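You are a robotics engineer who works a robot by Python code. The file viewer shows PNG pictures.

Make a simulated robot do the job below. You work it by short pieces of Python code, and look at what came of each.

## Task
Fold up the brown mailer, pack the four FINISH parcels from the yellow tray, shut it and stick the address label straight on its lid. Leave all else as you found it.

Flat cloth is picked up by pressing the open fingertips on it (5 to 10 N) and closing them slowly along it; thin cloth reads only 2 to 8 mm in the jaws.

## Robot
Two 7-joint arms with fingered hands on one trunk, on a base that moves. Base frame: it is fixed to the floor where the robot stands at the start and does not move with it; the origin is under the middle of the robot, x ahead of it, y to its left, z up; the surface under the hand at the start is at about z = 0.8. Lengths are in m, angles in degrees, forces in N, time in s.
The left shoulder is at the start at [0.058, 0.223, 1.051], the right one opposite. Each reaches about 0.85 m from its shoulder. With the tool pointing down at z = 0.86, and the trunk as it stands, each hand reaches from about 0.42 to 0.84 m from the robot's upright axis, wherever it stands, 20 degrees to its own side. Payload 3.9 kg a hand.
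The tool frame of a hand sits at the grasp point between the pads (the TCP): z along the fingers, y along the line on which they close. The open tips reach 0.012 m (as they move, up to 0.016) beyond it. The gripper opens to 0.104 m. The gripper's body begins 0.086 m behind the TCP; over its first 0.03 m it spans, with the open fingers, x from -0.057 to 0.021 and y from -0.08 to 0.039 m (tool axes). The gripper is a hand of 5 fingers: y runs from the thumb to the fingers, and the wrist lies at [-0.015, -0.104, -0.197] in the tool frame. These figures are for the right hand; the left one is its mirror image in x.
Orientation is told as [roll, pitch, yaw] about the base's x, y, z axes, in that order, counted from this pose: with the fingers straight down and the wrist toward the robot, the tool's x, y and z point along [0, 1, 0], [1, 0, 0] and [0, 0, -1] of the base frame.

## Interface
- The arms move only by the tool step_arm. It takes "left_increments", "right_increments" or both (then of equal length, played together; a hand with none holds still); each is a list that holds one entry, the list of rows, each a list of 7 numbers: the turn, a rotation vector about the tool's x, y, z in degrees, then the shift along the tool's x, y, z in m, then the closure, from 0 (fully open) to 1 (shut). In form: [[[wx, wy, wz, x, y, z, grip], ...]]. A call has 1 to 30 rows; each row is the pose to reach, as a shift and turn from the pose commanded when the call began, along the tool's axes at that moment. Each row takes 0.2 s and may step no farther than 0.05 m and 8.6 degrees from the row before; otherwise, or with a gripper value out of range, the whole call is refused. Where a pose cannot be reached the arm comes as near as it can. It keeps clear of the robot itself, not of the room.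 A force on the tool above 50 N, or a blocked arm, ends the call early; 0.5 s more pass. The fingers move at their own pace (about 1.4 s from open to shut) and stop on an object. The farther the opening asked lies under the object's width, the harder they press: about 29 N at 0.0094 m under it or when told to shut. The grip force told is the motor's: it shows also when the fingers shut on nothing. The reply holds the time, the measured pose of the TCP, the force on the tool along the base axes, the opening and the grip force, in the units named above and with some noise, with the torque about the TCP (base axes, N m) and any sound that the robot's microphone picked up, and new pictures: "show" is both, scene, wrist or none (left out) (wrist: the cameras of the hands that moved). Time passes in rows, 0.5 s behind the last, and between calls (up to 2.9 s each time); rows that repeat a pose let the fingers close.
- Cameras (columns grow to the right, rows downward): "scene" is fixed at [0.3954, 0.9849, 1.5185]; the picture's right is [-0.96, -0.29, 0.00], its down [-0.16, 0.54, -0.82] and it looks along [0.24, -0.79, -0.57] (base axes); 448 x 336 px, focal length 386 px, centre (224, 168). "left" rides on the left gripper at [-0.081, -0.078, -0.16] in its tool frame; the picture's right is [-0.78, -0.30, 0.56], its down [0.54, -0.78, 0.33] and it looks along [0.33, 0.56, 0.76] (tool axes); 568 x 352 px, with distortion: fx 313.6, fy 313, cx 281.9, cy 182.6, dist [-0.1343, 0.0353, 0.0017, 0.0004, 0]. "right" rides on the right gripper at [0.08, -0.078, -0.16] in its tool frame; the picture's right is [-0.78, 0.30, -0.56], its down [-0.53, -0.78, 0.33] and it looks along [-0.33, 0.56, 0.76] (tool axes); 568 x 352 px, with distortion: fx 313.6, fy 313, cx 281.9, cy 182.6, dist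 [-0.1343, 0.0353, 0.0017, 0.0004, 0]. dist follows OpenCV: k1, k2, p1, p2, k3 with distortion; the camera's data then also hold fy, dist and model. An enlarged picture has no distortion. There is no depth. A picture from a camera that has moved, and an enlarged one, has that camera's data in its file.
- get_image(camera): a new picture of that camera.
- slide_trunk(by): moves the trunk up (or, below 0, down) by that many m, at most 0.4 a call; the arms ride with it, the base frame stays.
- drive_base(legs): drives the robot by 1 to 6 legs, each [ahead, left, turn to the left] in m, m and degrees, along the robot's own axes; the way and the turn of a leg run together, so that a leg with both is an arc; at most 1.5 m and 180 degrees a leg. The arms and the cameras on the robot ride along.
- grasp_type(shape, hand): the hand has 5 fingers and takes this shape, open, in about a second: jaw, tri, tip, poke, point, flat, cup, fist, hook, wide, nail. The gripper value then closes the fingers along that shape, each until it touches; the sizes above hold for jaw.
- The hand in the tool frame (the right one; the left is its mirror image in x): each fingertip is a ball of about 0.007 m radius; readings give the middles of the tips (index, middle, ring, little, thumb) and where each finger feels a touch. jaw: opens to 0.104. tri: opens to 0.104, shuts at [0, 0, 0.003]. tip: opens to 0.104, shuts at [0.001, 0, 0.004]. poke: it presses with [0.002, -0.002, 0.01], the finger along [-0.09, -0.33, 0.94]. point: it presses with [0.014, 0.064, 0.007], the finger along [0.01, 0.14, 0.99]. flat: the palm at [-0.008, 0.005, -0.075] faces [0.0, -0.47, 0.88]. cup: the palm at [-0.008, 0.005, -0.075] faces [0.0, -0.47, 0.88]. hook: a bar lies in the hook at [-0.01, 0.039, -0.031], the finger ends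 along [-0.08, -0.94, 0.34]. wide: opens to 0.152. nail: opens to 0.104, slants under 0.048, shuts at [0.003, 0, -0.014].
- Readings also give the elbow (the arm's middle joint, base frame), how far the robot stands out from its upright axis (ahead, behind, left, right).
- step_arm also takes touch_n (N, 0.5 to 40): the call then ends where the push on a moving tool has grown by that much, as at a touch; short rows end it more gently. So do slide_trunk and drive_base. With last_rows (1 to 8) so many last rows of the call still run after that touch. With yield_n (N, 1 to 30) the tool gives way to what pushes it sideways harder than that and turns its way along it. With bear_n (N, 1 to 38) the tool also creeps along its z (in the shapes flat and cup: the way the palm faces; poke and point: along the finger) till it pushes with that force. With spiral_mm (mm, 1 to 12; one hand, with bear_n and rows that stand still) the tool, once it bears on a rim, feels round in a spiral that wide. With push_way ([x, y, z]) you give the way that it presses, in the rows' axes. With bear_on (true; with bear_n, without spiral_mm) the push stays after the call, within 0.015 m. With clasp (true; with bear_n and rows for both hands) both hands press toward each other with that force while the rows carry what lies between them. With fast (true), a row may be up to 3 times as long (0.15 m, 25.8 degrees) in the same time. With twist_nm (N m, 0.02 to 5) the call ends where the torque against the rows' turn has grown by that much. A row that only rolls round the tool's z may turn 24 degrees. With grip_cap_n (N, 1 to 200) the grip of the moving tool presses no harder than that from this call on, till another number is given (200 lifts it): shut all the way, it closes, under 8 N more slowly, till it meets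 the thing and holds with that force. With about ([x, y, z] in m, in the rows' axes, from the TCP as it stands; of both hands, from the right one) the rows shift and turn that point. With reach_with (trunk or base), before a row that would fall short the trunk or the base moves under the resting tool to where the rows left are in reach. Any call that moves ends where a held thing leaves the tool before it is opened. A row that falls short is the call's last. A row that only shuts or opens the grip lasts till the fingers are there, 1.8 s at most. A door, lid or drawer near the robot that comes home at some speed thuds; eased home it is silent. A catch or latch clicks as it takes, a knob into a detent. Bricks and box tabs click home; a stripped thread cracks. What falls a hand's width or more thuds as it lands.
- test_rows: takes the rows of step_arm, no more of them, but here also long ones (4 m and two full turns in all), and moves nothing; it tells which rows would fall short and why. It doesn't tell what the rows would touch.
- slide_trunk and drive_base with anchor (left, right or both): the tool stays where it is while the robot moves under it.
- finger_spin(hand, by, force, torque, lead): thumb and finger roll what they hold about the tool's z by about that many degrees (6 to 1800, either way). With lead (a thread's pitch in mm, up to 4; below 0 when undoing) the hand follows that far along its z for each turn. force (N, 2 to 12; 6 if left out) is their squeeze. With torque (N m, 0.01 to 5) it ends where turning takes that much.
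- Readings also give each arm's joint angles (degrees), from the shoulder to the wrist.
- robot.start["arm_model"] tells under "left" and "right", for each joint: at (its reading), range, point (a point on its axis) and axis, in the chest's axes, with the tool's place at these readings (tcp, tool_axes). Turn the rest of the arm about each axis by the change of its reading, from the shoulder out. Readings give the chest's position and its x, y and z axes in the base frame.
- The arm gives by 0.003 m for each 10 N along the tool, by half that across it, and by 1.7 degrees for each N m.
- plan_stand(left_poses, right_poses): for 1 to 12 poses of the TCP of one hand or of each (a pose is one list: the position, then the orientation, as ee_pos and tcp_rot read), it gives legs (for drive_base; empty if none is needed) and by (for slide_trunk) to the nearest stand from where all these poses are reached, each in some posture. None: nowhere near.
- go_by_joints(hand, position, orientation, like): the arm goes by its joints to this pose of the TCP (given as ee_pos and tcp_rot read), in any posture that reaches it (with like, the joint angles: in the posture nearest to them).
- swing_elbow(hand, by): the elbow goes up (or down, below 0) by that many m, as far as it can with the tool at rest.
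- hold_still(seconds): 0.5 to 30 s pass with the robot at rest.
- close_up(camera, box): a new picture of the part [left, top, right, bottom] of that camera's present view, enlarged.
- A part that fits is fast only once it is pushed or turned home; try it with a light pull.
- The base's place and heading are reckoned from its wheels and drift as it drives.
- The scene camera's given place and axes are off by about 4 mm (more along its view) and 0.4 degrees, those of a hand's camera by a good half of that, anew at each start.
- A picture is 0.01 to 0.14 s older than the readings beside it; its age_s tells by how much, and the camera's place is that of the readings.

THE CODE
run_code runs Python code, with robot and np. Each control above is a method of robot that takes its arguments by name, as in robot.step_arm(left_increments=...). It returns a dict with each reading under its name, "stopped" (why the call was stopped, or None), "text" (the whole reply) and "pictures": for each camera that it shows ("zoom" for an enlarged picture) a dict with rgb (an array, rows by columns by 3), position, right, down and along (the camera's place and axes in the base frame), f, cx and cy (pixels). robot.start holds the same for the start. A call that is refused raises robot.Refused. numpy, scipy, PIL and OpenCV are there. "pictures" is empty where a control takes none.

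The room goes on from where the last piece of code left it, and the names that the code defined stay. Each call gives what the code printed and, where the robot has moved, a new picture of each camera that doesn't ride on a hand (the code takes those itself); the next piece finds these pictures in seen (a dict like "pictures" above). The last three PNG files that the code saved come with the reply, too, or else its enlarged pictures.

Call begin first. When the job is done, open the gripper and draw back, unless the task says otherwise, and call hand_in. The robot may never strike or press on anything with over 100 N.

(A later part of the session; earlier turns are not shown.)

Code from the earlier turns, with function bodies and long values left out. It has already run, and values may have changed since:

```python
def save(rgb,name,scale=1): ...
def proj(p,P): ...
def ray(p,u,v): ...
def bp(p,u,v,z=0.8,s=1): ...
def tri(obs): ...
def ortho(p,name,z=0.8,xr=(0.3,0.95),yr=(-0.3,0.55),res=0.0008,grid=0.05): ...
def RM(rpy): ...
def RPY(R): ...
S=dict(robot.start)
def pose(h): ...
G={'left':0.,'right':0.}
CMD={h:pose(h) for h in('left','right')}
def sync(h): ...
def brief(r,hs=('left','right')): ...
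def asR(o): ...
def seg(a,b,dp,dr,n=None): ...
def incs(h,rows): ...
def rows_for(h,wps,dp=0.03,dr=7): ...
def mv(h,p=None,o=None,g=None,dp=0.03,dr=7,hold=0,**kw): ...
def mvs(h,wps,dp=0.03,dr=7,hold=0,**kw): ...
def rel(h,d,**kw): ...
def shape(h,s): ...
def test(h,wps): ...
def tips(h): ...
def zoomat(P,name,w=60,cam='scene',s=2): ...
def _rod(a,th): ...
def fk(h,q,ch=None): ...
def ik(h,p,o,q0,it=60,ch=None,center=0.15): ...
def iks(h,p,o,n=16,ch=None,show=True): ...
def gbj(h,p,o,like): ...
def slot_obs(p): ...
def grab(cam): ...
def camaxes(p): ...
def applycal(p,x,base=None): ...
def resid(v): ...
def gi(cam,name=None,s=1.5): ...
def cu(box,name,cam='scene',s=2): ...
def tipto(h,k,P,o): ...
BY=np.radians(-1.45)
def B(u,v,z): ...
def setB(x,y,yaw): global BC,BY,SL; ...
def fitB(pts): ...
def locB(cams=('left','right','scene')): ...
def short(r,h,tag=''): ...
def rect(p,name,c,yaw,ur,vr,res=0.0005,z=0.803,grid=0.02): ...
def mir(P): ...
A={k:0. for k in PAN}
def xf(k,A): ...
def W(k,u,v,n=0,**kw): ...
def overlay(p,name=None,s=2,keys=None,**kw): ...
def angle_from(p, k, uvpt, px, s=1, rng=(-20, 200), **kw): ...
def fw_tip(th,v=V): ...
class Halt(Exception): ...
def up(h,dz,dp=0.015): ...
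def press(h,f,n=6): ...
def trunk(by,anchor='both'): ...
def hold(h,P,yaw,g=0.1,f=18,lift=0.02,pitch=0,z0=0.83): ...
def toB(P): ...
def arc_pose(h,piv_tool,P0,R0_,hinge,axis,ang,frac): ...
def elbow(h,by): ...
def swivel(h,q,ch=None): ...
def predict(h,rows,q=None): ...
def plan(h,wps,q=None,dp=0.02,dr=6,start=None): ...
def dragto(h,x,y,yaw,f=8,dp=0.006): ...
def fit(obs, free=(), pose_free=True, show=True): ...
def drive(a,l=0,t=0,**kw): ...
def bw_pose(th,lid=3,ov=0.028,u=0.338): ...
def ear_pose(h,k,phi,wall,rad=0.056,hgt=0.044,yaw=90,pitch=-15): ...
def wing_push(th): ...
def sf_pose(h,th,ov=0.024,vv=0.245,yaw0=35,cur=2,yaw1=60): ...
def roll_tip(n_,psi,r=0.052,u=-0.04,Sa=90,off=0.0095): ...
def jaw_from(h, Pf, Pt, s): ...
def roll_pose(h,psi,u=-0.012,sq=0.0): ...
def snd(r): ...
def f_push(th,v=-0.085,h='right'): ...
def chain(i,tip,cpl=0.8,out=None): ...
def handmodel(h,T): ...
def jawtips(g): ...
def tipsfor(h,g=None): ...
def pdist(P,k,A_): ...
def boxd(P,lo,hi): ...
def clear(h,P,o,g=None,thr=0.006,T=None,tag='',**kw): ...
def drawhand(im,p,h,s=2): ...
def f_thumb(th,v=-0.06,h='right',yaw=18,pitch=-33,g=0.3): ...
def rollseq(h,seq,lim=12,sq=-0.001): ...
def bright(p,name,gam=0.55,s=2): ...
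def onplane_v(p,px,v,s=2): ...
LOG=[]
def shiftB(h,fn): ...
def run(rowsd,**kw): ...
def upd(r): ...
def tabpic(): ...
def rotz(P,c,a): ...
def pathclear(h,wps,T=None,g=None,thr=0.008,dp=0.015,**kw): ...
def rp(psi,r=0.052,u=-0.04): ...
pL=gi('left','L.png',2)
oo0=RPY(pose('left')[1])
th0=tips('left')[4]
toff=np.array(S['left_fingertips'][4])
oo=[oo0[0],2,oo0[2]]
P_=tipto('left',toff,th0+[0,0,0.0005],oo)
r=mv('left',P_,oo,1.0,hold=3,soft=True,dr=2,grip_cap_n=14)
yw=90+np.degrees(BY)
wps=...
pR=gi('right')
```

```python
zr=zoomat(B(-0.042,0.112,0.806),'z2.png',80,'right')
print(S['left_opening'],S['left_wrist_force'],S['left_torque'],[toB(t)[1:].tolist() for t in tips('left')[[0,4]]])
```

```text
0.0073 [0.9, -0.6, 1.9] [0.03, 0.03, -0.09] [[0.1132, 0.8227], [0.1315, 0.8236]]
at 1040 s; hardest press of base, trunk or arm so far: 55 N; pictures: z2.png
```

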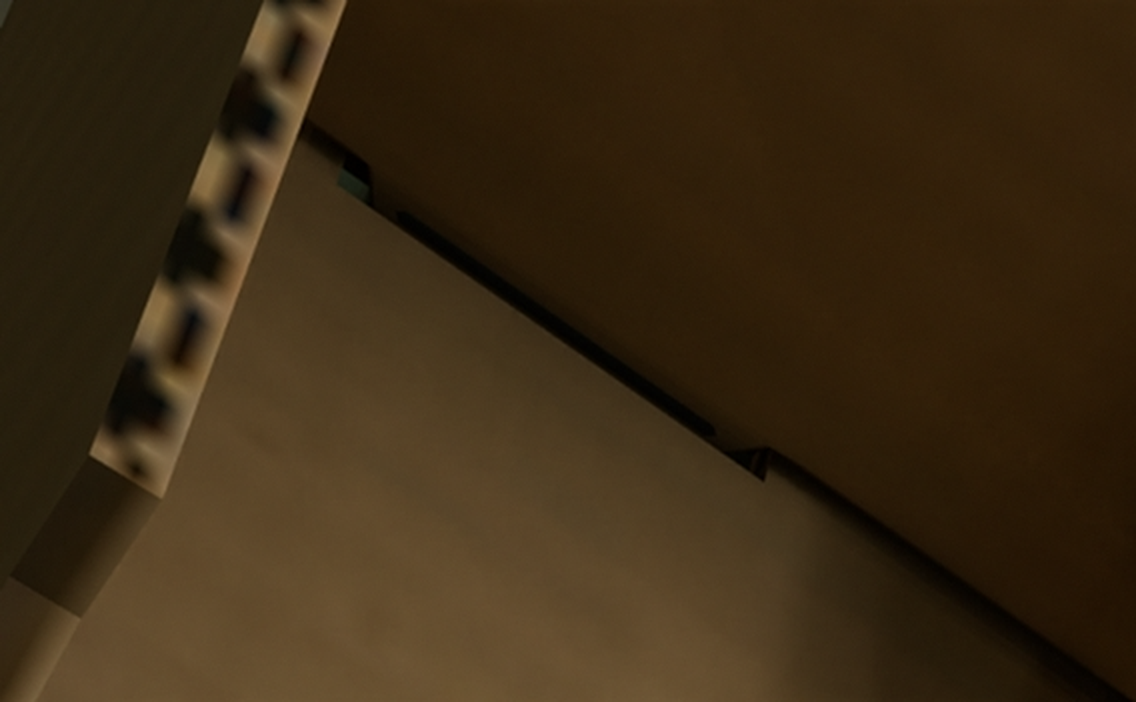

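```python
r=run({'left':[(CMD['left'][0],CMD['left'][1],1.0)]*3},grip_cap_n=3,soft=True); short(r,'left')
r=mv('left',g=0.72,hold=3,soft=True,grip_cap_n=14); short(r,'left'); print(S['left_opening'])
upd(robot.hold_still(seconds=2))
pR=gi('right','R.png',1.5)
zr=zoomat(B(-0.042,0.112,0.806),'z2.png',80,'right')
```

```text
l [0.4877, 0.2299, 0.8271] F [0.6, 0.01, 2.74] [[-0.006, 0.0036, 0.0033], [0.0106, 0.003, 0.0045], None, [0.0435, 0.0015, -0.012], [0.001, -0.0061, 0.0024]]  
   >> 1043.6 heard: click, click
 l [0.4879, 0.2307, 0.8276] F [0.05, -0.12, 0.59] None  
0.0294
at 1046 s; hardest press of base, trunk or arm so far: 55 N; pictures: scene, R.png, z2.png
```

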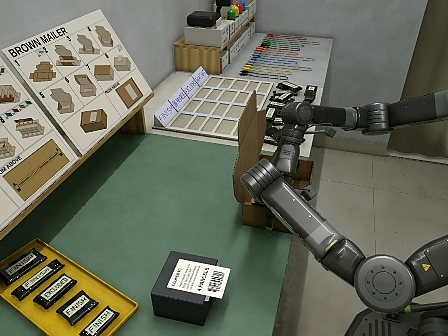

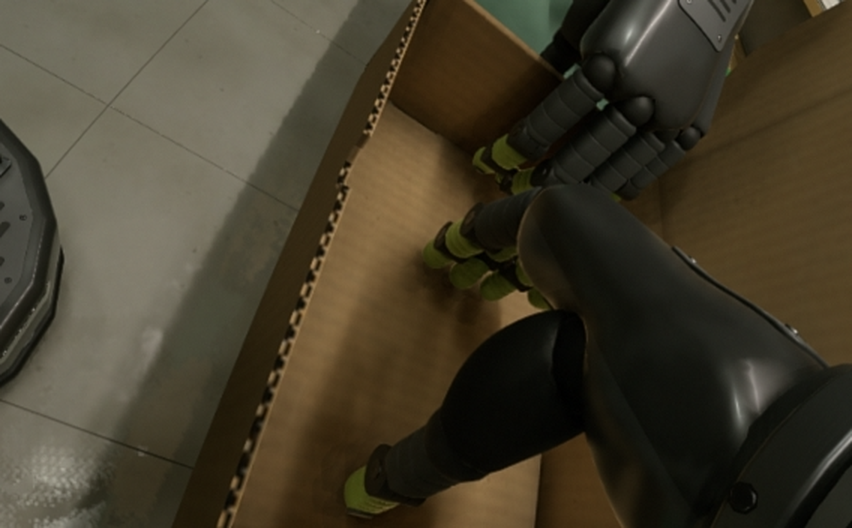

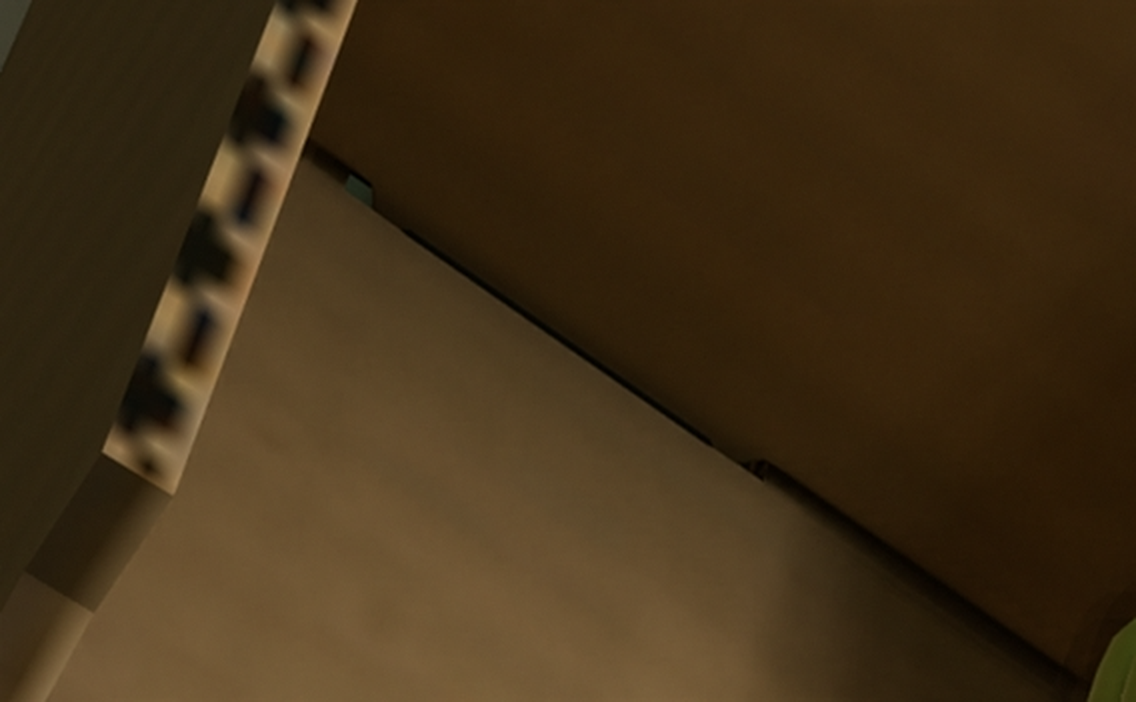

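```python
mv('left',CMD['left'][0]+[0,0,0.085],dp=0.015)
mv('left',[0.44,0.30,1.0],[0,-10,-80])
shape('left','point'); T_=S['left_fingertips']; IPL=np.array(T_[0]); print(IPL)
yw=90+np.degrees(BY)
for uu,vv,gg in ((0.010,-0.062,0.45),(0.010,-0.068,0.5)):
    clear('right',B(uu,vv,0.8135),[0,0,yw],gg,thr=0.02,tag='hold',K=89,lid=2,T=90,wR=0)
def tk(Tang,tilt=3,r=0.056,v=-0.02,oo=(0,-10,-80)):
    P=W('T',0.307+r,v,-0.0095,K=89,lid=tilt+1,T=Tang); return tipto('left',IPL,P,list(oo)),list(oo)
for dx in (0,0.08):
    for Ta,tl in ((-10,-12),(0,3),(50,3),(100,3)):
        P_,o_2=tk(Ta,tl); q,e,m=ik('left',P_-np.array([dx,0,0]),o_2,S['left_joint angles']); print(dx,Ta,P_.round(3),q.round(),round(e,4),round(m),fk('left',q)[2][3].round(2))
for Ta,tl in ((-10,-12),(0,3),(50,3),(100,3)): clear('left',*tk(Ta,tl),T=T_,thr=0.012,K=89,lid=tl+1,T_=0) if False else None
pL=gi('left'); overlay(pL,'oL.png',2)
```

```text
[-0.0139  0.064   0.0004]
Traceback (most recent call last):
  File "code151", line 6, in <module>
    clear('right',B(uu,vv,0.8135),[0,0,yw],gg,thr=0.02,tag='hold',K=89,lid=2,T=90,wR=0)
    ~~~~~^^^^^^^^^^^^^^^^^^^^^^^^^^^^^^^^^^^^^^^^^^^^^^^^^^^^^^^^^^^^^^^^^^^^^^^^^^^^^^
  File "code84", line 47, in clear
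    C,r,nm=handmodel(h,tipsfor(h,g) if T is None else T); X=np.array(P)+C@asR(o).T; A_={**A,**kw}; res={}
           ~~~~~~~~~^^^^^^^^^^^^^^^^^^^^^^^^^^^^^^^^^^^^
  File "code84", line 24, in handmodel
    c=chain(i,T[i],0.8 if i<4 else 1.5,out=[0.6,-1,0.3] if (i==4 and T[4][1]>0.01) else None)
              ~^^^
IndexError: index 3 is out of bounds for axis 0 with size 3
at 1050 s; hardest press of base, trunk or arm so far: 55 N; pictures: scene
```

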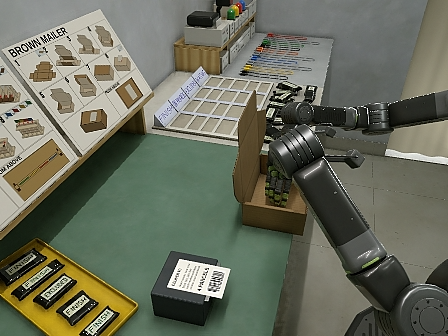

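```python
import contextlib
@contextlib.contextmanager
def withA(**kw):
    old=dict(A); A.update(kw)
    try: yield
    finally: A.clear(); A.update(old)
for uu,vv,gg in ((0.010,-0.062,0.45),(0.010,-0.068,0.5)):
    with withA(K=89,lid=2,T=90,wR=0): clear('right',B(uu,vv,0.8135),[0,0,yw],gg,thr=0.02,tag='hold')
    with withA(K=86,lid=-6,T=0,wR=15): clear('right',B(uu,vv,0.8135),[0,0,yw],gg,thr=0.02,tag='hold now')
def tk(Tang,tilt=3,r=0.056,v=-0.02,oo=(0,-10,-80)):
    P=W('T',0.307+r,v,-0.0095,K=89,lid=tilt+1,T=Tang); return tipto('left',IPL,P,list(oo)),list(oo)
for dx in (0,0.08):
    for Ta,tl in ((-10,-12),(0,3),(50,3),(100,3)):
        P_,o_2=tk(Ta,tl); q,e,m=ik('left',P_-np.array([dx,0,0]),o_2,S['left_joint angles']); print(dx,Ta,P_.round(3),q.round(),round(e,4),round(m),fk('left',q)[2][3].round(2))
for Ta,tl in ((0,3),(50,3),(100,3)):
    P_,o_2=tk(Ta,tl)
    with withA(K=89,lid=tl+1,T=Ta): clear('left',P_,o_2,T=T_,thr=0.012)
pL=gi('left'); overlay(pL,'oL.png',2)
```

```text
hold thb0-IR -8, thb1-IR -8, thb0-PR -5, thb2-IR -2, thb1-PR -2, idx2-base -1, mid2-base -1, thb2-base -1, thb0-SR -1
hold now thb0-IR -8, thb1-IR -8, thb0-PR -5, thb2-IR -2, thb1-PR -2, idx2-base -1, mid2-base -1, thb2-base -1, thb0-SR -1
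hold thb0-IR -12, thb1-IR -12, thb0-PR -9, thb2-IR -5, thb0-SR -5, thb1-SR -5, thb0-eKR -4, thb1-eKR -4, thb1-PR -3
hold now thb0-IR -12, thb1-IR -12, thb0-PR -9, thb2-IR -5, thb0-SR -5, thb1-SR -5, thb0-eKR -4, thb1-eKR -4, thb1-PR -3
0 -10 [0.626 0.153 1.064] [ 99.   1. -45.  22.  89. -85. -59.] 0.021 20 [0.31 0.36 1.15]
0 0 [0.563 0.153 1.075] [ 96.  12. -56.  47. 100. -82. -44.] 0.0 33 [0.31 0.42 1.13]
0 50 [0.517 0.153 1.06 ] [ 92.  21. -58.  68. 101. -78. -34.] 0.0 37 [0.3  0.46 1.11]
0 100 [0.5   0.153 1.015] [ 86.  24. -58.  76.  98. -74. -31.] 0.0 41 [0.29 0.48 1.07]
0.08 -10 [0.626 0.153 1.064] [ 94.  16. -57.  56. 101. -80. -40.] 0.0 35 [0.3  0.44 1.12]
0.08 0 [0.563 0.153 1.075] [ 93.  25. -59.  78. 102. -77. -27.] 0.0 38 [0.29 0.48 1.11]
0.08 50 [0.517 0.153 1.06 ] [ 90.  30. -59.  91. 101. -73. -19.] 0.0 42 [0.27 0.51 1.1 ]
0.08 100 [0.5   0.153 1.015] [ 84.  33. -60.  98.  97. -70. -17.] 0.0 45 [0.26 0.53 1.07]
 idx2-T 0, thb2-T 3, idx1-T 3
 idx2-T 0
 idx2-T 0
at 1050 s; hardest press of base, trunk or arm so far: 55 N; pictures: oL.png
```

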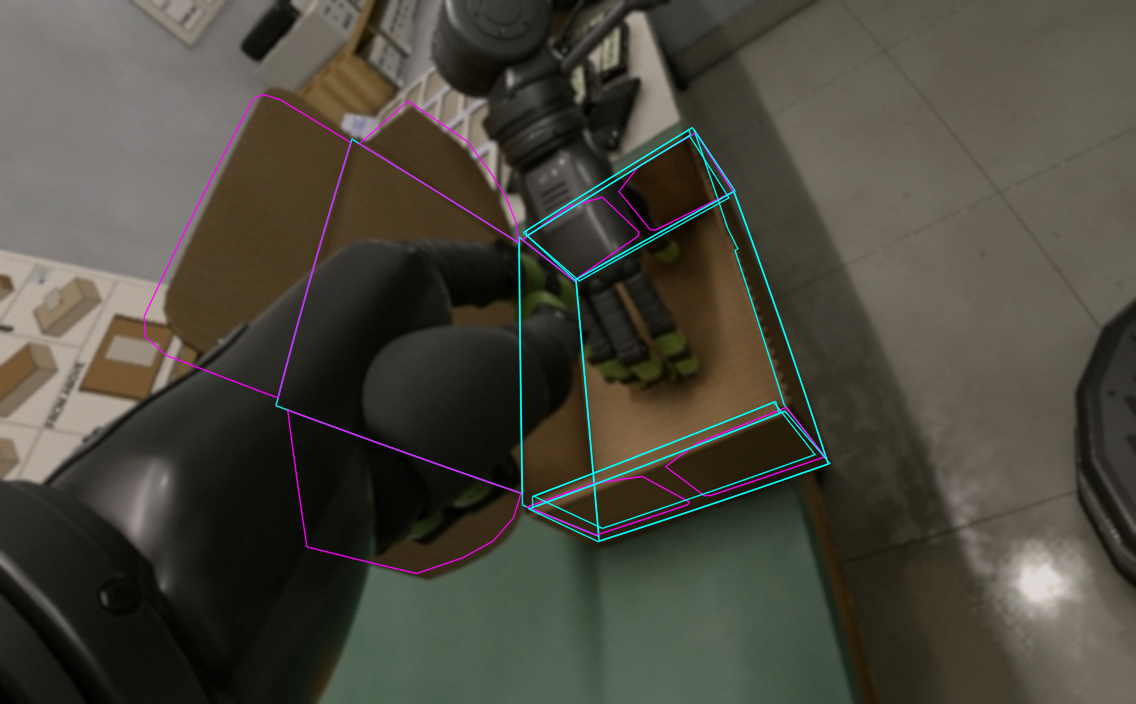

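```python
A.update(K=87,lid=-7,wR=10,F=88)
def holdC(u=0.010,v=0.062,z=0.8125,pit=-25): return B(u,v,z),[0,pit,90+np.degrees(BY)]
P_,o_2=holdC()
with withA(K=89,lid=1,T=100,wR=0,wL=110): clear('right',P_,o_2,0.9,thr=0.015,tag='hold')
wps=[(B(0.0,0.0,0.845),[0,-10,87],0.7),(holdC(z=0.83)[0],o_2,0.9),(P_,o_2,0.9)]
o=plan('right',wps); pathclear('right',wps[:2])
for dx in (0.08,):
    q,e,m=ik('right',P_-np.array([dx,0,0]),o_2,o[-1][0]); print(q.round(),e,m,fk('right',q)[2][3]+[dx,0,0])
print(S['right_joint angles'],S['right_elbow'],S['robot x, y, heading'])
```

```text
hold thb2-base -7, thb2-table -4, wrist-wR 2, wrist-lid 2, idx2-base 3, mid2-base 3, idx2-table 6, mid2-table 6, rng2-base 7
plan right err 0.0000 margin 36 at 6/7 [56, 13, -44, 63, 96, -68, -68] elbow zmin 0.921 wrist zmin 0.947 end q [56, 13, -44, 63, 96, -68, -68] elbow [ 0.24 -0.14  0.92]
path: clear
[ 47.  22. -46.  88.  92. -62. -55.] 2.897767167584095e-16 45.46316060871011 [ 0.27348135 -0.19375212  0.89242316]
[59.8, 23.4, -49.0, 81.1, 78.1, -78.6, -43.2] [0.2359, -0.1989, 0.9498] [-0.0579, 0.1454, -0.6]
at 1050 s; hardest press of base, trunk or arm so far: 55 N; pictures: none, as the robot has not moved
```

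```python
shiftB('right',lambda: drive(0.07,0,0,anchor='both'))
def pressv(h,f,n=8):
    R=CMD[h][1]; r=run({h:[(CMD[h][0],CMD[h][1],G[h])]*n},bear_n=f,bear_on=True,push_way=[float(x) for x in R.T@np.array([0,0,-1.])]); short(r,h,'press'); return r
P_,o_2=holdC()
mvs('right',[(B(0.0,0.0,0.845),[0,-10,87],0.7),(holdC(z=0.83)[0],o_2,0.9)],dp=0.015,dr=4)
r=run({'right':rows_for('right',[(holdC(z=0.808)[0],)],0.004)},touch_n=5); short(r,'right')
pressv('right',18); print(S['right_tcp_rot'],S['right_elbow'],S['right_fingertips'])
pL=gi('left'); overlay(pL,'oL.png',2)
```

```text
drive None [0.0171, 0.1429, -0.6] [0.2513, 0.6007, 0.9976] [0.2749, -0.2322, 0.9298]
B shifted [ 0.001  -0.0002 -0.0009]
 r [0.4934, 0.1709, 0.8203] F [-0.2, 0.0, 2.1] [None, None, None, None, [0.0041, -0.0151, 0.0117]] stopped in row 5 (right hand): the force on the tool changed by as much as was asked; the commanded pose now lies on the row's line, as far along as the tool got 
press r [0.4938, 0.1696, 0.8195] F [-0.27, -4.63, 15.42] [None, None, None, None, [0.0042, -0.0129, 0.0112]]  
[-0.3, -25.1, 89.7] [0.2616, -0.1768, 0.8886] [[0.0065, 0.012, 0.004], [-0.0113, 0.0124, 0.0043], [-0.0275, 0.0117, 0.0015], [-0.0432, 0.0156, -0.012], [0.0, -0.0099, 0.0017]]
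at 1058 s; hardest press of base, trunk or arm so far: 55 N; pictures: scene, oL.png
```

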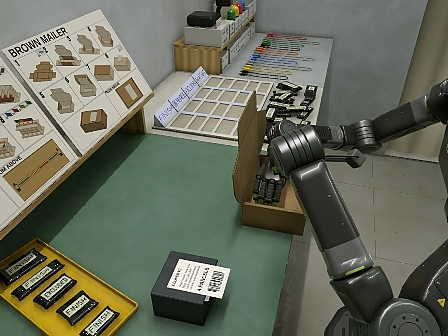

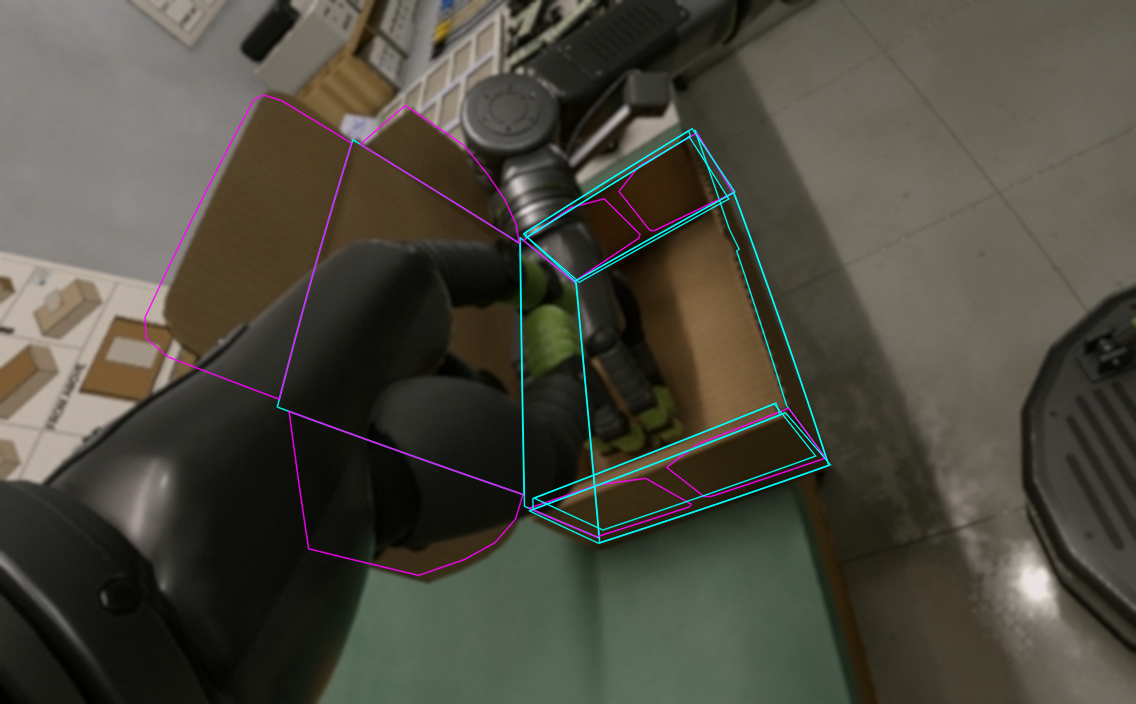

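```python
T_=S['left_fingertips']; IPL=np.array(T_[0]); print(T_)
oo=[0,-10,-80]
wps=[(tipto('left',IPL,B(0.02,0.06,1.14),oo),oo),(tipto('left',IPL,B(0.135,-0.02,1.135),oo),oo),(tipto('left',IPL,B(0.137,-0.02,1.084),oo),oo)]
plan('left',wps); pathclear('left',wps,T=T_)
mvs('left',wps,dp=0.02)
for uu in (0.115,0.10,0.085,0.075,0.065):
    r=mv('left',tipto('left',IPL,B(uu,-0.02,1.085),oo),oo,dp=0.005,hold=2); short(r,'left',uu); print('    hold',r['right_mean force'])
    if np.linalg.norm(r['left_mean force'])>5: break
pS=gi('scene'); z_=zoomat(B(0.08,0,0.98),'z1.png',200); overlay(z_,'z1.png',2,K=89,lid=3,T=10)
```

```text
[[-0.0141, 0.0622, -0.0004], [0.0093, -0.0067, -0.0574], [0.0253, -0.0093, -0.0614], [0.0379, -0.0104, -0.0669], [-0.0175, 0.0306, -0.0267]]
plan left err 0.0000 margin 28 at 7/19 [92, 35, -48, 87, 106, -87, -23] elbow zmin 1.012 wrist zmin 1.194 end q [95, 14, -58, 52, 102, -80, -42] elbow [0.37 0.43 1.13]
path: thb2-T 4@[0.623, 0.151, 1.073], idx2-T 6@[0.623, 0.151, 1.073], thb1-T 8@[0.623, 0.151, 1.073]
0.115 l [0.6006, 0.1511, 1.073] F [0.1, 0.25, 0.05] None  
    hold [-1.2, 0.12, 17.77]
0.1 l [0.5868, 0.1516, 1.0739] F [0.49, -0.25, 0.52] [None, None, None, None, [-0.021, 0.007, -0.0212]]  
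    hold [-1.0, -0.69, 17.31]
0.085 l [0.571, 0.1528, 1.0728] F [0.21, 0.03, -0.29] [None, None, None, None, [-0.0214, 0.0066, -0.0212]]  
    hold [-0.62, -0.48, 18.07]
0.075 l [0.5618, 0.1509, 1.0737] F [-0.13, 0.33, 0.49] [None, None, None, None, [-0.0217, 0.0067, -0.0195]]  
    hold [-1.43, -0.98, 18.42]
0.065 l [0.5517, 0.1524, 1.0747] F [0.32, -0.63, 0.92] [None, None, None, None, [-0.0183, 0.0073, -0.0188]]  
    hold [-0.82, 0.32, 16.75]
at 1069 s; hardest press of base, trunk or arm so far: 55 N; pictures: scene, z1.png
```

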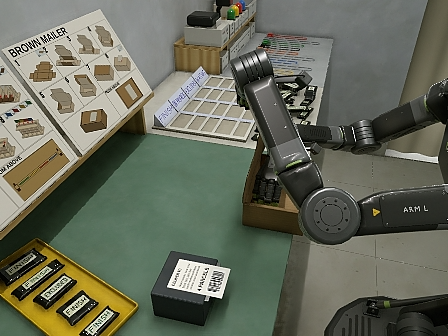

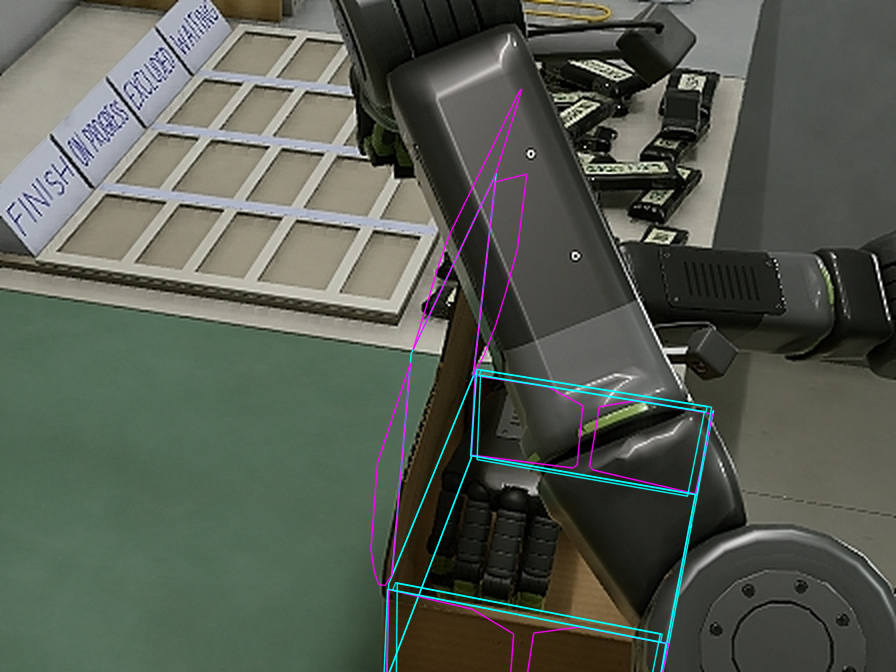

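```python
for uu,zz in ((0.055,1.083),(0.045,1.08)):
    r=mv('left',tipto('left',IPL,B(uu,-0.02,zz),oo),oo,dp=0.005,hold=2); short(r,'left',uu); print('    hold',r['right_mean force'])
    if np.linalg.norm(r['left_mean force'])>5: break
pL=gi('left'); overlay(pL,'oL.png',2,K=89,lid=10,T=10); pR=gi('right'); overlay(pR,'oR.png',2,K=89,lid=10,T=10)
```

```text
0.055 l [0.5417, 0.1522, 1.072] F [0.41, -0.02, 2.25] [None, None, None, None, [-0.0182, 0.0065, -0.0191]]  
    hold [-0.5, -0.04, 17.32]
0.045 l [0.5313, 0.1525, 1.0699] F [0.47, -0.96, 3.27] [None, None, None, None, [-0.0182, 0.007, -0.019]]  
    hold [-0.55, -0.66, 17.81]
at 1072 s; hardest press of base, trunk or arm so far: 55 N; pictures: scene, oL.png, oR.png
```

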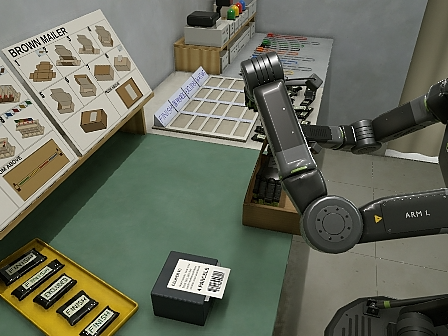

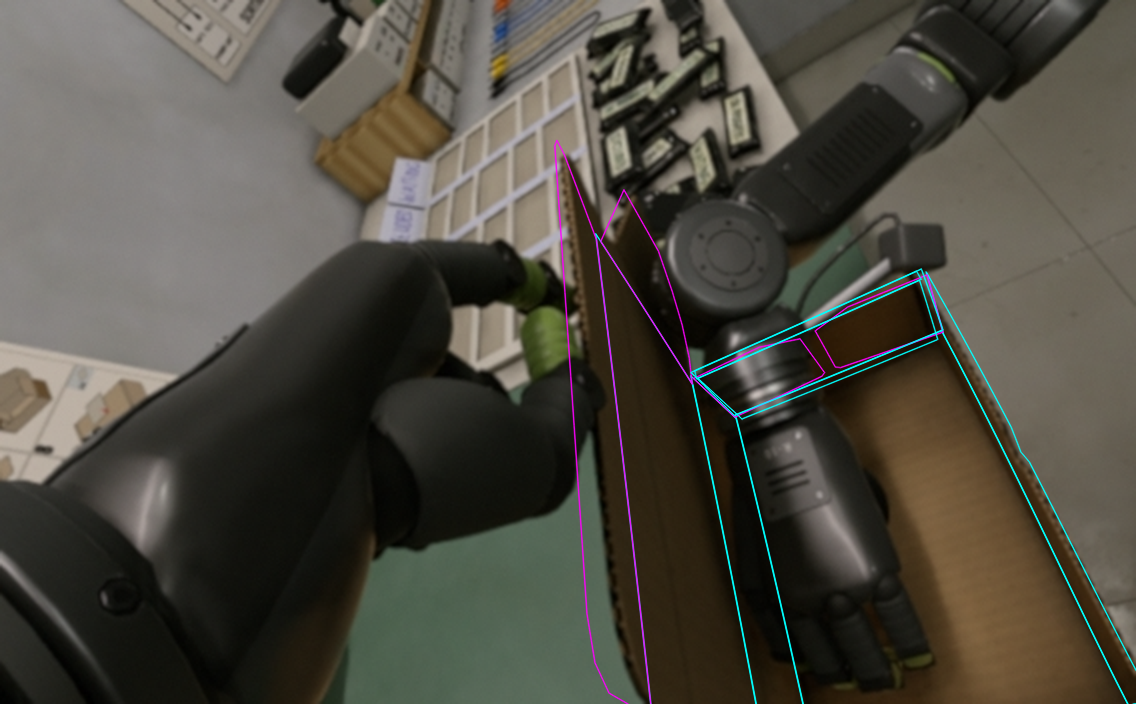

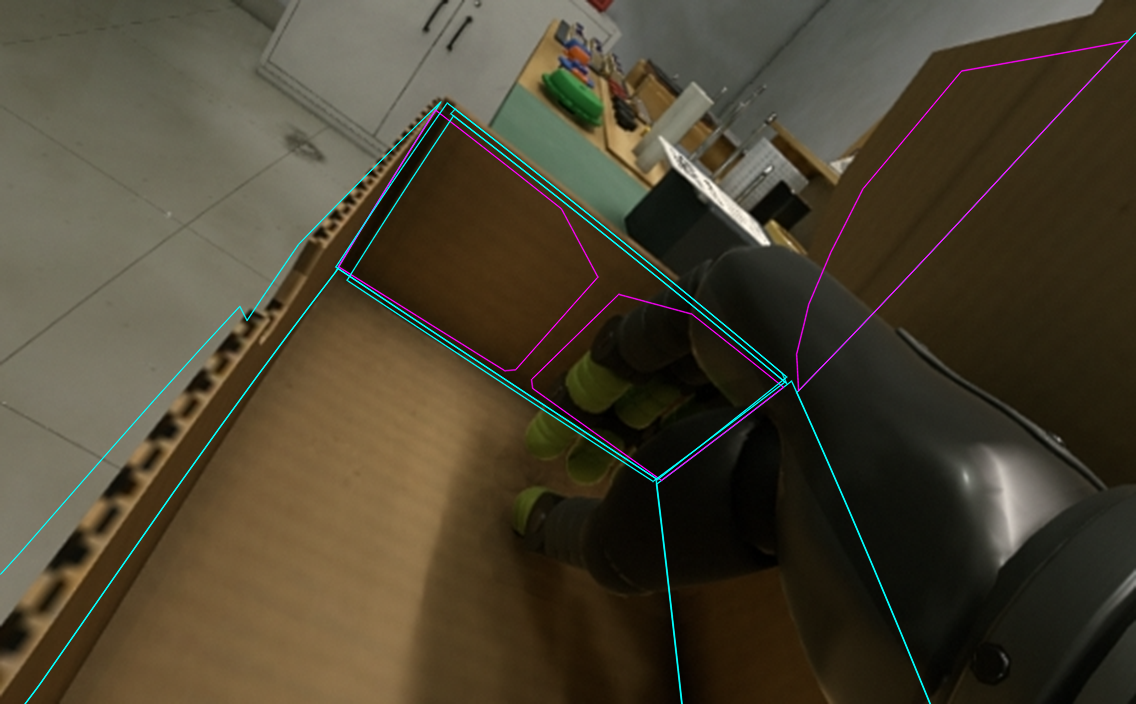

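```python
mv('left',tipto('left',IPL,B(0.10,-0.02,1.085),oo),oo,dp=0.01)
sync('right'); th=tips('right')[4]; toff=np.array(S['right_fingertips'][4]); o3=[6,-25,89.7]
mv('right',tipto('right',toff,th+[0,0,0.0],o3),o3,dp=0.004,dr=2,soft=True)
pressv('right',18)
oo=[0,0,-80]
for uu,zz in ((0.10,1.078),(0.085,1.078),(0.072,1.078),(0.06,1.078),(0.05,1.076)):
    r=mv('left',tipto('left',IPL,B(uu,-0.03,zz),oo),oo,dp=0.005,hold=2); short(r,'left',uu); print('    hold',r['right_mean force'])
    if np.linalg.norm(r['left_mean force'])>6: break
pL=gi('left'); overlay(pL,'oL.png',2,K=89,lid=6,T=20); pR=gi('right'); overlay(pR,'oR.png',2,K=89,lid=6,T=20)
```

```text
press r [0.4963, 0.1701, 0.8199] F [1.33, 0.3, 17.59] [None, None, None, None, [0.0038, -0.015, 0.0124]]  
0.1 l [0.5863, 0.143, 1.0773] F [0.85, 0.94, 2.02] [None, None, None, None, [-0.0193, 0.0065, -0.0184]]  
    hold [0.35, 0.22, 18.21]
0.085 l [0.5712, 0.144, 1.0778] F [1.38, -0.15, 0.23] [[-0.0201, 0.0587, -0.0171], None, None, None, None]  
    hold [0.52, 1.08, 16.7]
   >> 1079.9 the right wrist leant on something, up to 6 N
0.072 l [0.5582, 0.1433, 1.0781] F [2.83, -0.59, -1.12] [[-0.0185, 0.061, 0.0009], None, None, None, None]  
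    hold [1.46, -0.92, 19.31]
   >> 1081.1 the right wrist leant on something, up to 7 N
0.06 l [0.5476, 0.1439, 1.0767] F [3.27, 0.2, -0.54] [[-0.0178, 0.0636, 0.0017], None, None, None, None]  
    hold [3.5, 0.01, 18.79]
   >> 1082.6 the right wrist leant on something, up to 9 N
0.05 l [0.5375, 0.1428, 1.0748] F [4.21, 0.29, 0.24] [[-0.0172, 0.0656, 0.0041], None, None, None, None]  
    hold [5.15, -1.17, 19.48]
at 1083 s; hardest press of base, trunk or arm so far: 55 N; pictures: scene, oL.png, oR.png
```

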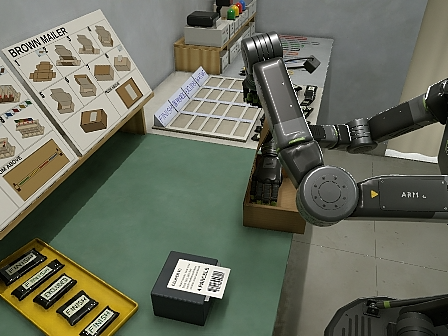

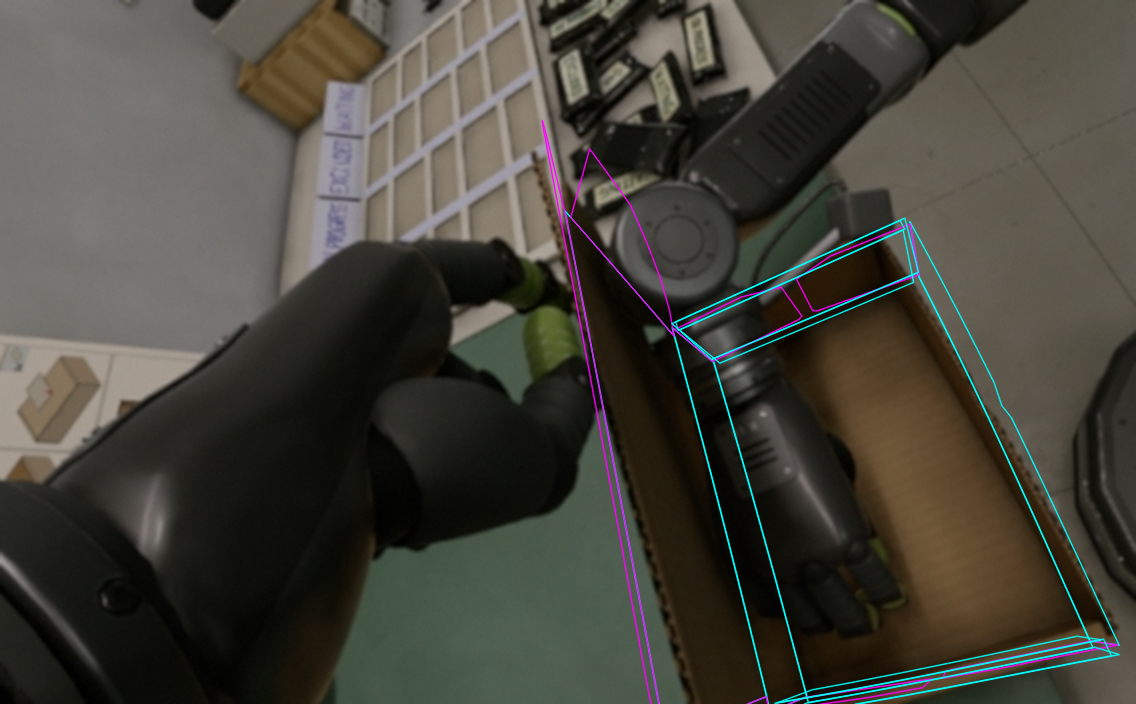

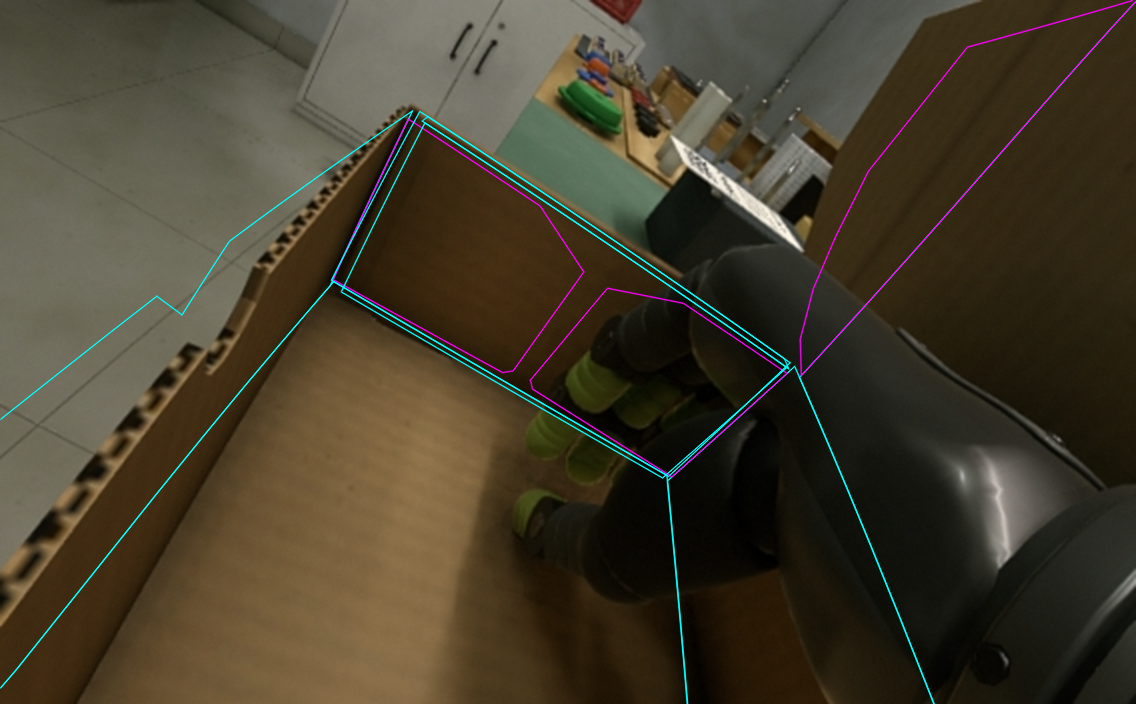

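```python
obs=[(pL,2,'F',(-0.152,-0.121,-0.0015),(884,226)),(pL,2,'F',(-0.152,0.121,-0.0015),(1110,625)),(pR,2,'F',(-0.152,0.121,-0.0015),(412,106)),(pR,2,'base',((-0.079,-0.1),(-0.079,0.1)),(85,695)),(pR,2,'base',(-0.079,0.115),(332,288)),
(pR,2,'wL',(0.279,0.176),(925,18)),(pL,2,'T',((0.375,-0.09,-0.0015),(0.375,0.09,-0.0015)),(686,695)),(pL,2,'T',((0.375,-0.09,-0.0015),(0.375,0.09,-0.0015)),(625,460))]
A.update(K=89,lid=6,T=15)
fit(obs,free=('F','lid','T'))
overlay(pL,'oL.png',1.5); overlay(pR,'oR.png',1.5)
print(toB(tips('left')[0]),toB(tips('right')[4]))
```

```text
fit B [0.4924 0.1076] 3.15 {'F': np.float64(86.9), 'lid': np.float64(14.7), 'T': np.float64(3.6)} res mm [2.5 4.5 3.1 0.8 6.1 0.5 0.  0.1]
[ 0.0423 -0.0305  1.0749] [0.0063 0.0513 0.8127]
at 1083 s; hardest press of base, trunk or arm so far: 55 N; pictures: oL.png, oR.png
```

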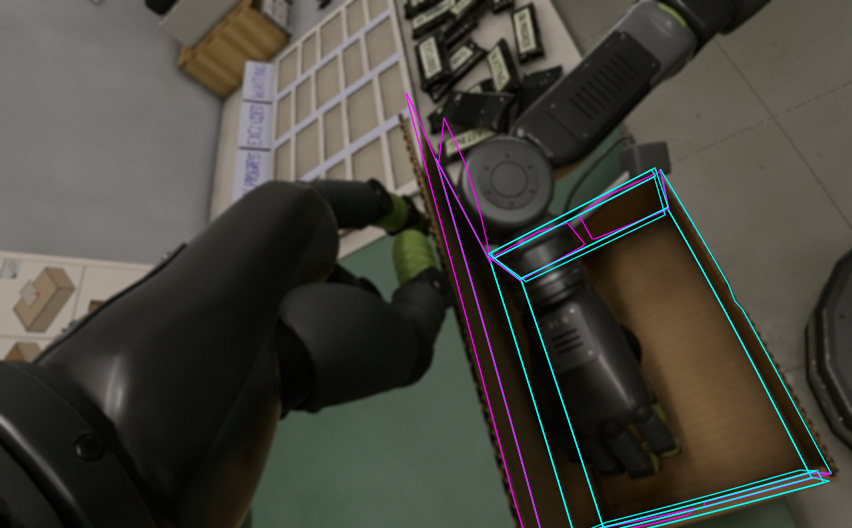

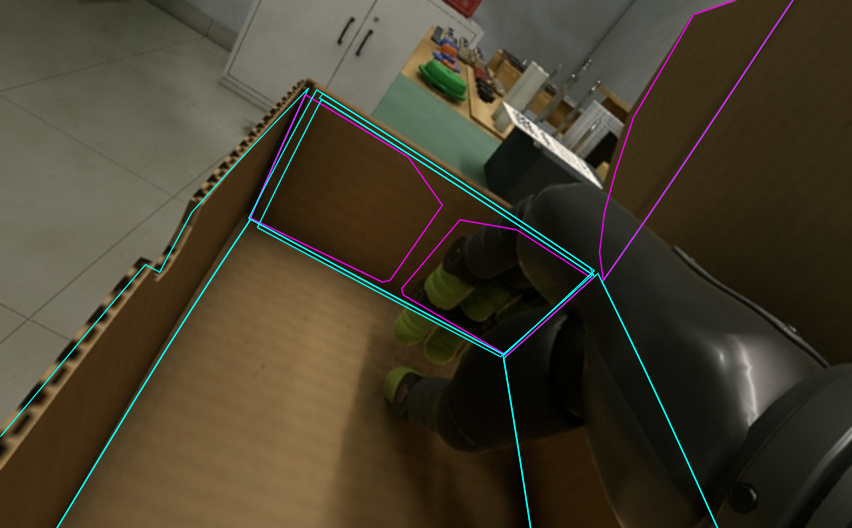

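```python
def br(p,name,s=2,box=None,gain=2.2):
    im=np.clip(255*(p['rgb']/255.*gain)**0.8,0,255).astype(np.uint8); save(im,name,s)
pR=gi('right'); br(pR,'R.png'); pL=gi('left'); br(pL,'L.png')
```

```text
at 1083 s; hardest press of base, trunk or arm so far: 55 N; pictures: R.png, L.png
```

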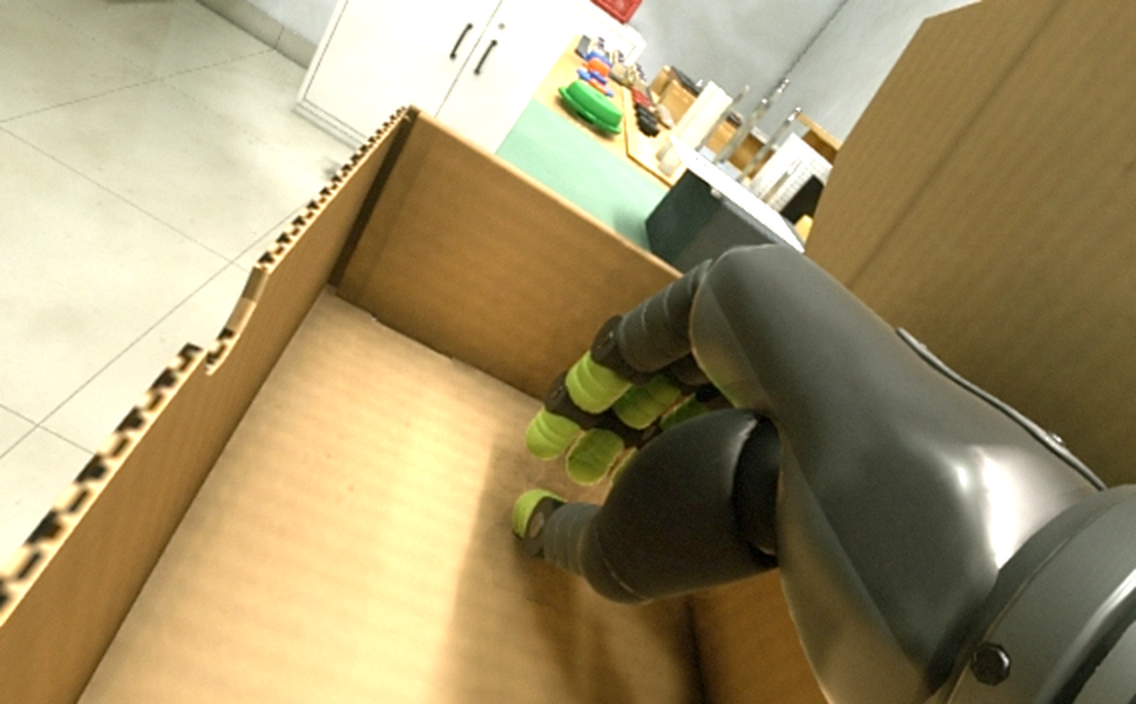

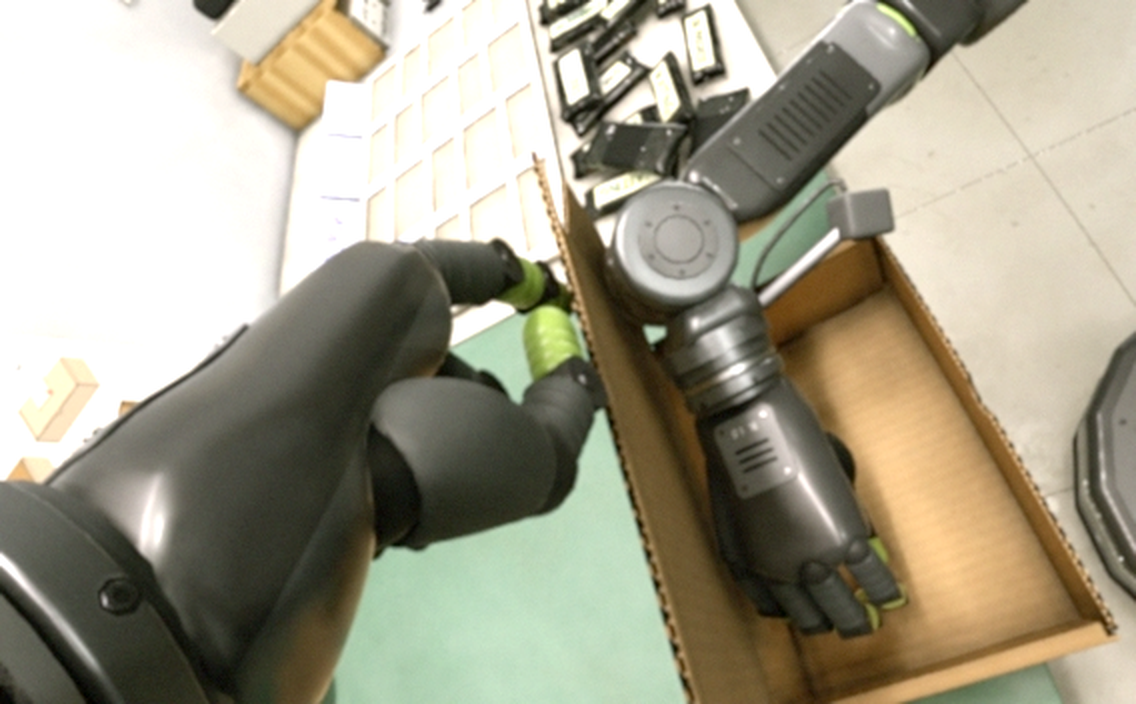

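```python
def tk(Tang,tilt=13.5,r=0.052,v=-0.07,oo=(0,0,-80)):
    P=W('T',0.307+r,v,-0.0095,K=89,lid=tilt+1,T=Tang); return tipto('left',IPL,P,list(oo)),list(oo)
mv('left',*tk(-8,12,v=-0.03),dp=0.005)
pressv('right',27)
plan('left',[tk(-8,12)]+[tk(t) for t in (0,30,60,95)])
mv('left',*tk(-8,12),dp=0.01)
for t in (5,15,28,42,56):
    r=mv('left',*tk(t),dp=0.004,hold=2); short(r,'left',t); print('    hold',r['right_mean force'])
    if np.linalg.norm(r['left_mean force'])>7: break
pL=gi('left'); overlay(pL,'oL.png',2,K=89,lid=14.5,T=t); pR=gi('right'); overlay(pR,'oR.png',1.5,K=89,lid=14.5,T=t)
```

```text
>> 1083.9 the right wrist leant on something, up to 8 N
press r [0.4962, 0.1676, 0.8173] F [4.33, -4.84, 25.48] [None, None, None, None, [0.0048, -0.0132, 0.0108]]  
plan left err 0.0000 margin 24 at 0/9 [92, 13, -51, 70, 89, -91, -23] elbow zmin 1.099 wrist zmin 1.215 end q [91, 21, -65, 90, 93, -76, -11] elbow [0.37 0.46 1.1 ]
   >> 1089.2 the right wrist leant on something, up to 9 N
5 l [0.537, 0.104, 1.0772] F [4.34, 0.57, 0.03] [[-0.019, 0.0667, 0.0045], None, None, None, None]  
    hold [2.84, -3.38, 27.03]
   >> 1090.6 the right wrist leant on something, up to 9 N
15 l [0.5275, 0.1039, 1.074] F [4.77, -0.21, 0.37] [[-0.0189, 0.0661, 0.0053], None, None, None, None]  
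    hold [4.05, -1.94, 26.6]
   >> 1091.7 the right wrist leant on something, up to 12 N
28 l [0.5184, 0.1042, 1.0719] F [6.22, 0.5, 1.45] [[-0.0188, 0.068, 0.0053], None, None, None, None]  
    hold [5.14, -3.21, 29.18]
   >> 1093.4 the right wrist leant on something, up to 12 N
42 l [0.508, 0.1022, 1.0634] F [5.43, 0.35, 2.39] [[-0.0187, 0.0683, 0.0042], None, None, None, None]  
    hold [6.59, -2.33, 27.42]
   >> 1094.9 the right wrist leant on something, up to 11 N
56 l [0.4993, 0.1019, 1.0531] F [4.39, -0.01, 3.39] [[-0.0185, 0.0677, 0.0049], None, None, None, None]  
    hold [7.19, -3.07, 25.83]
at 1095 s; hardest press of base, trunk or arm so far: 55 N; pictures: scene, oL.png, oR.png
```

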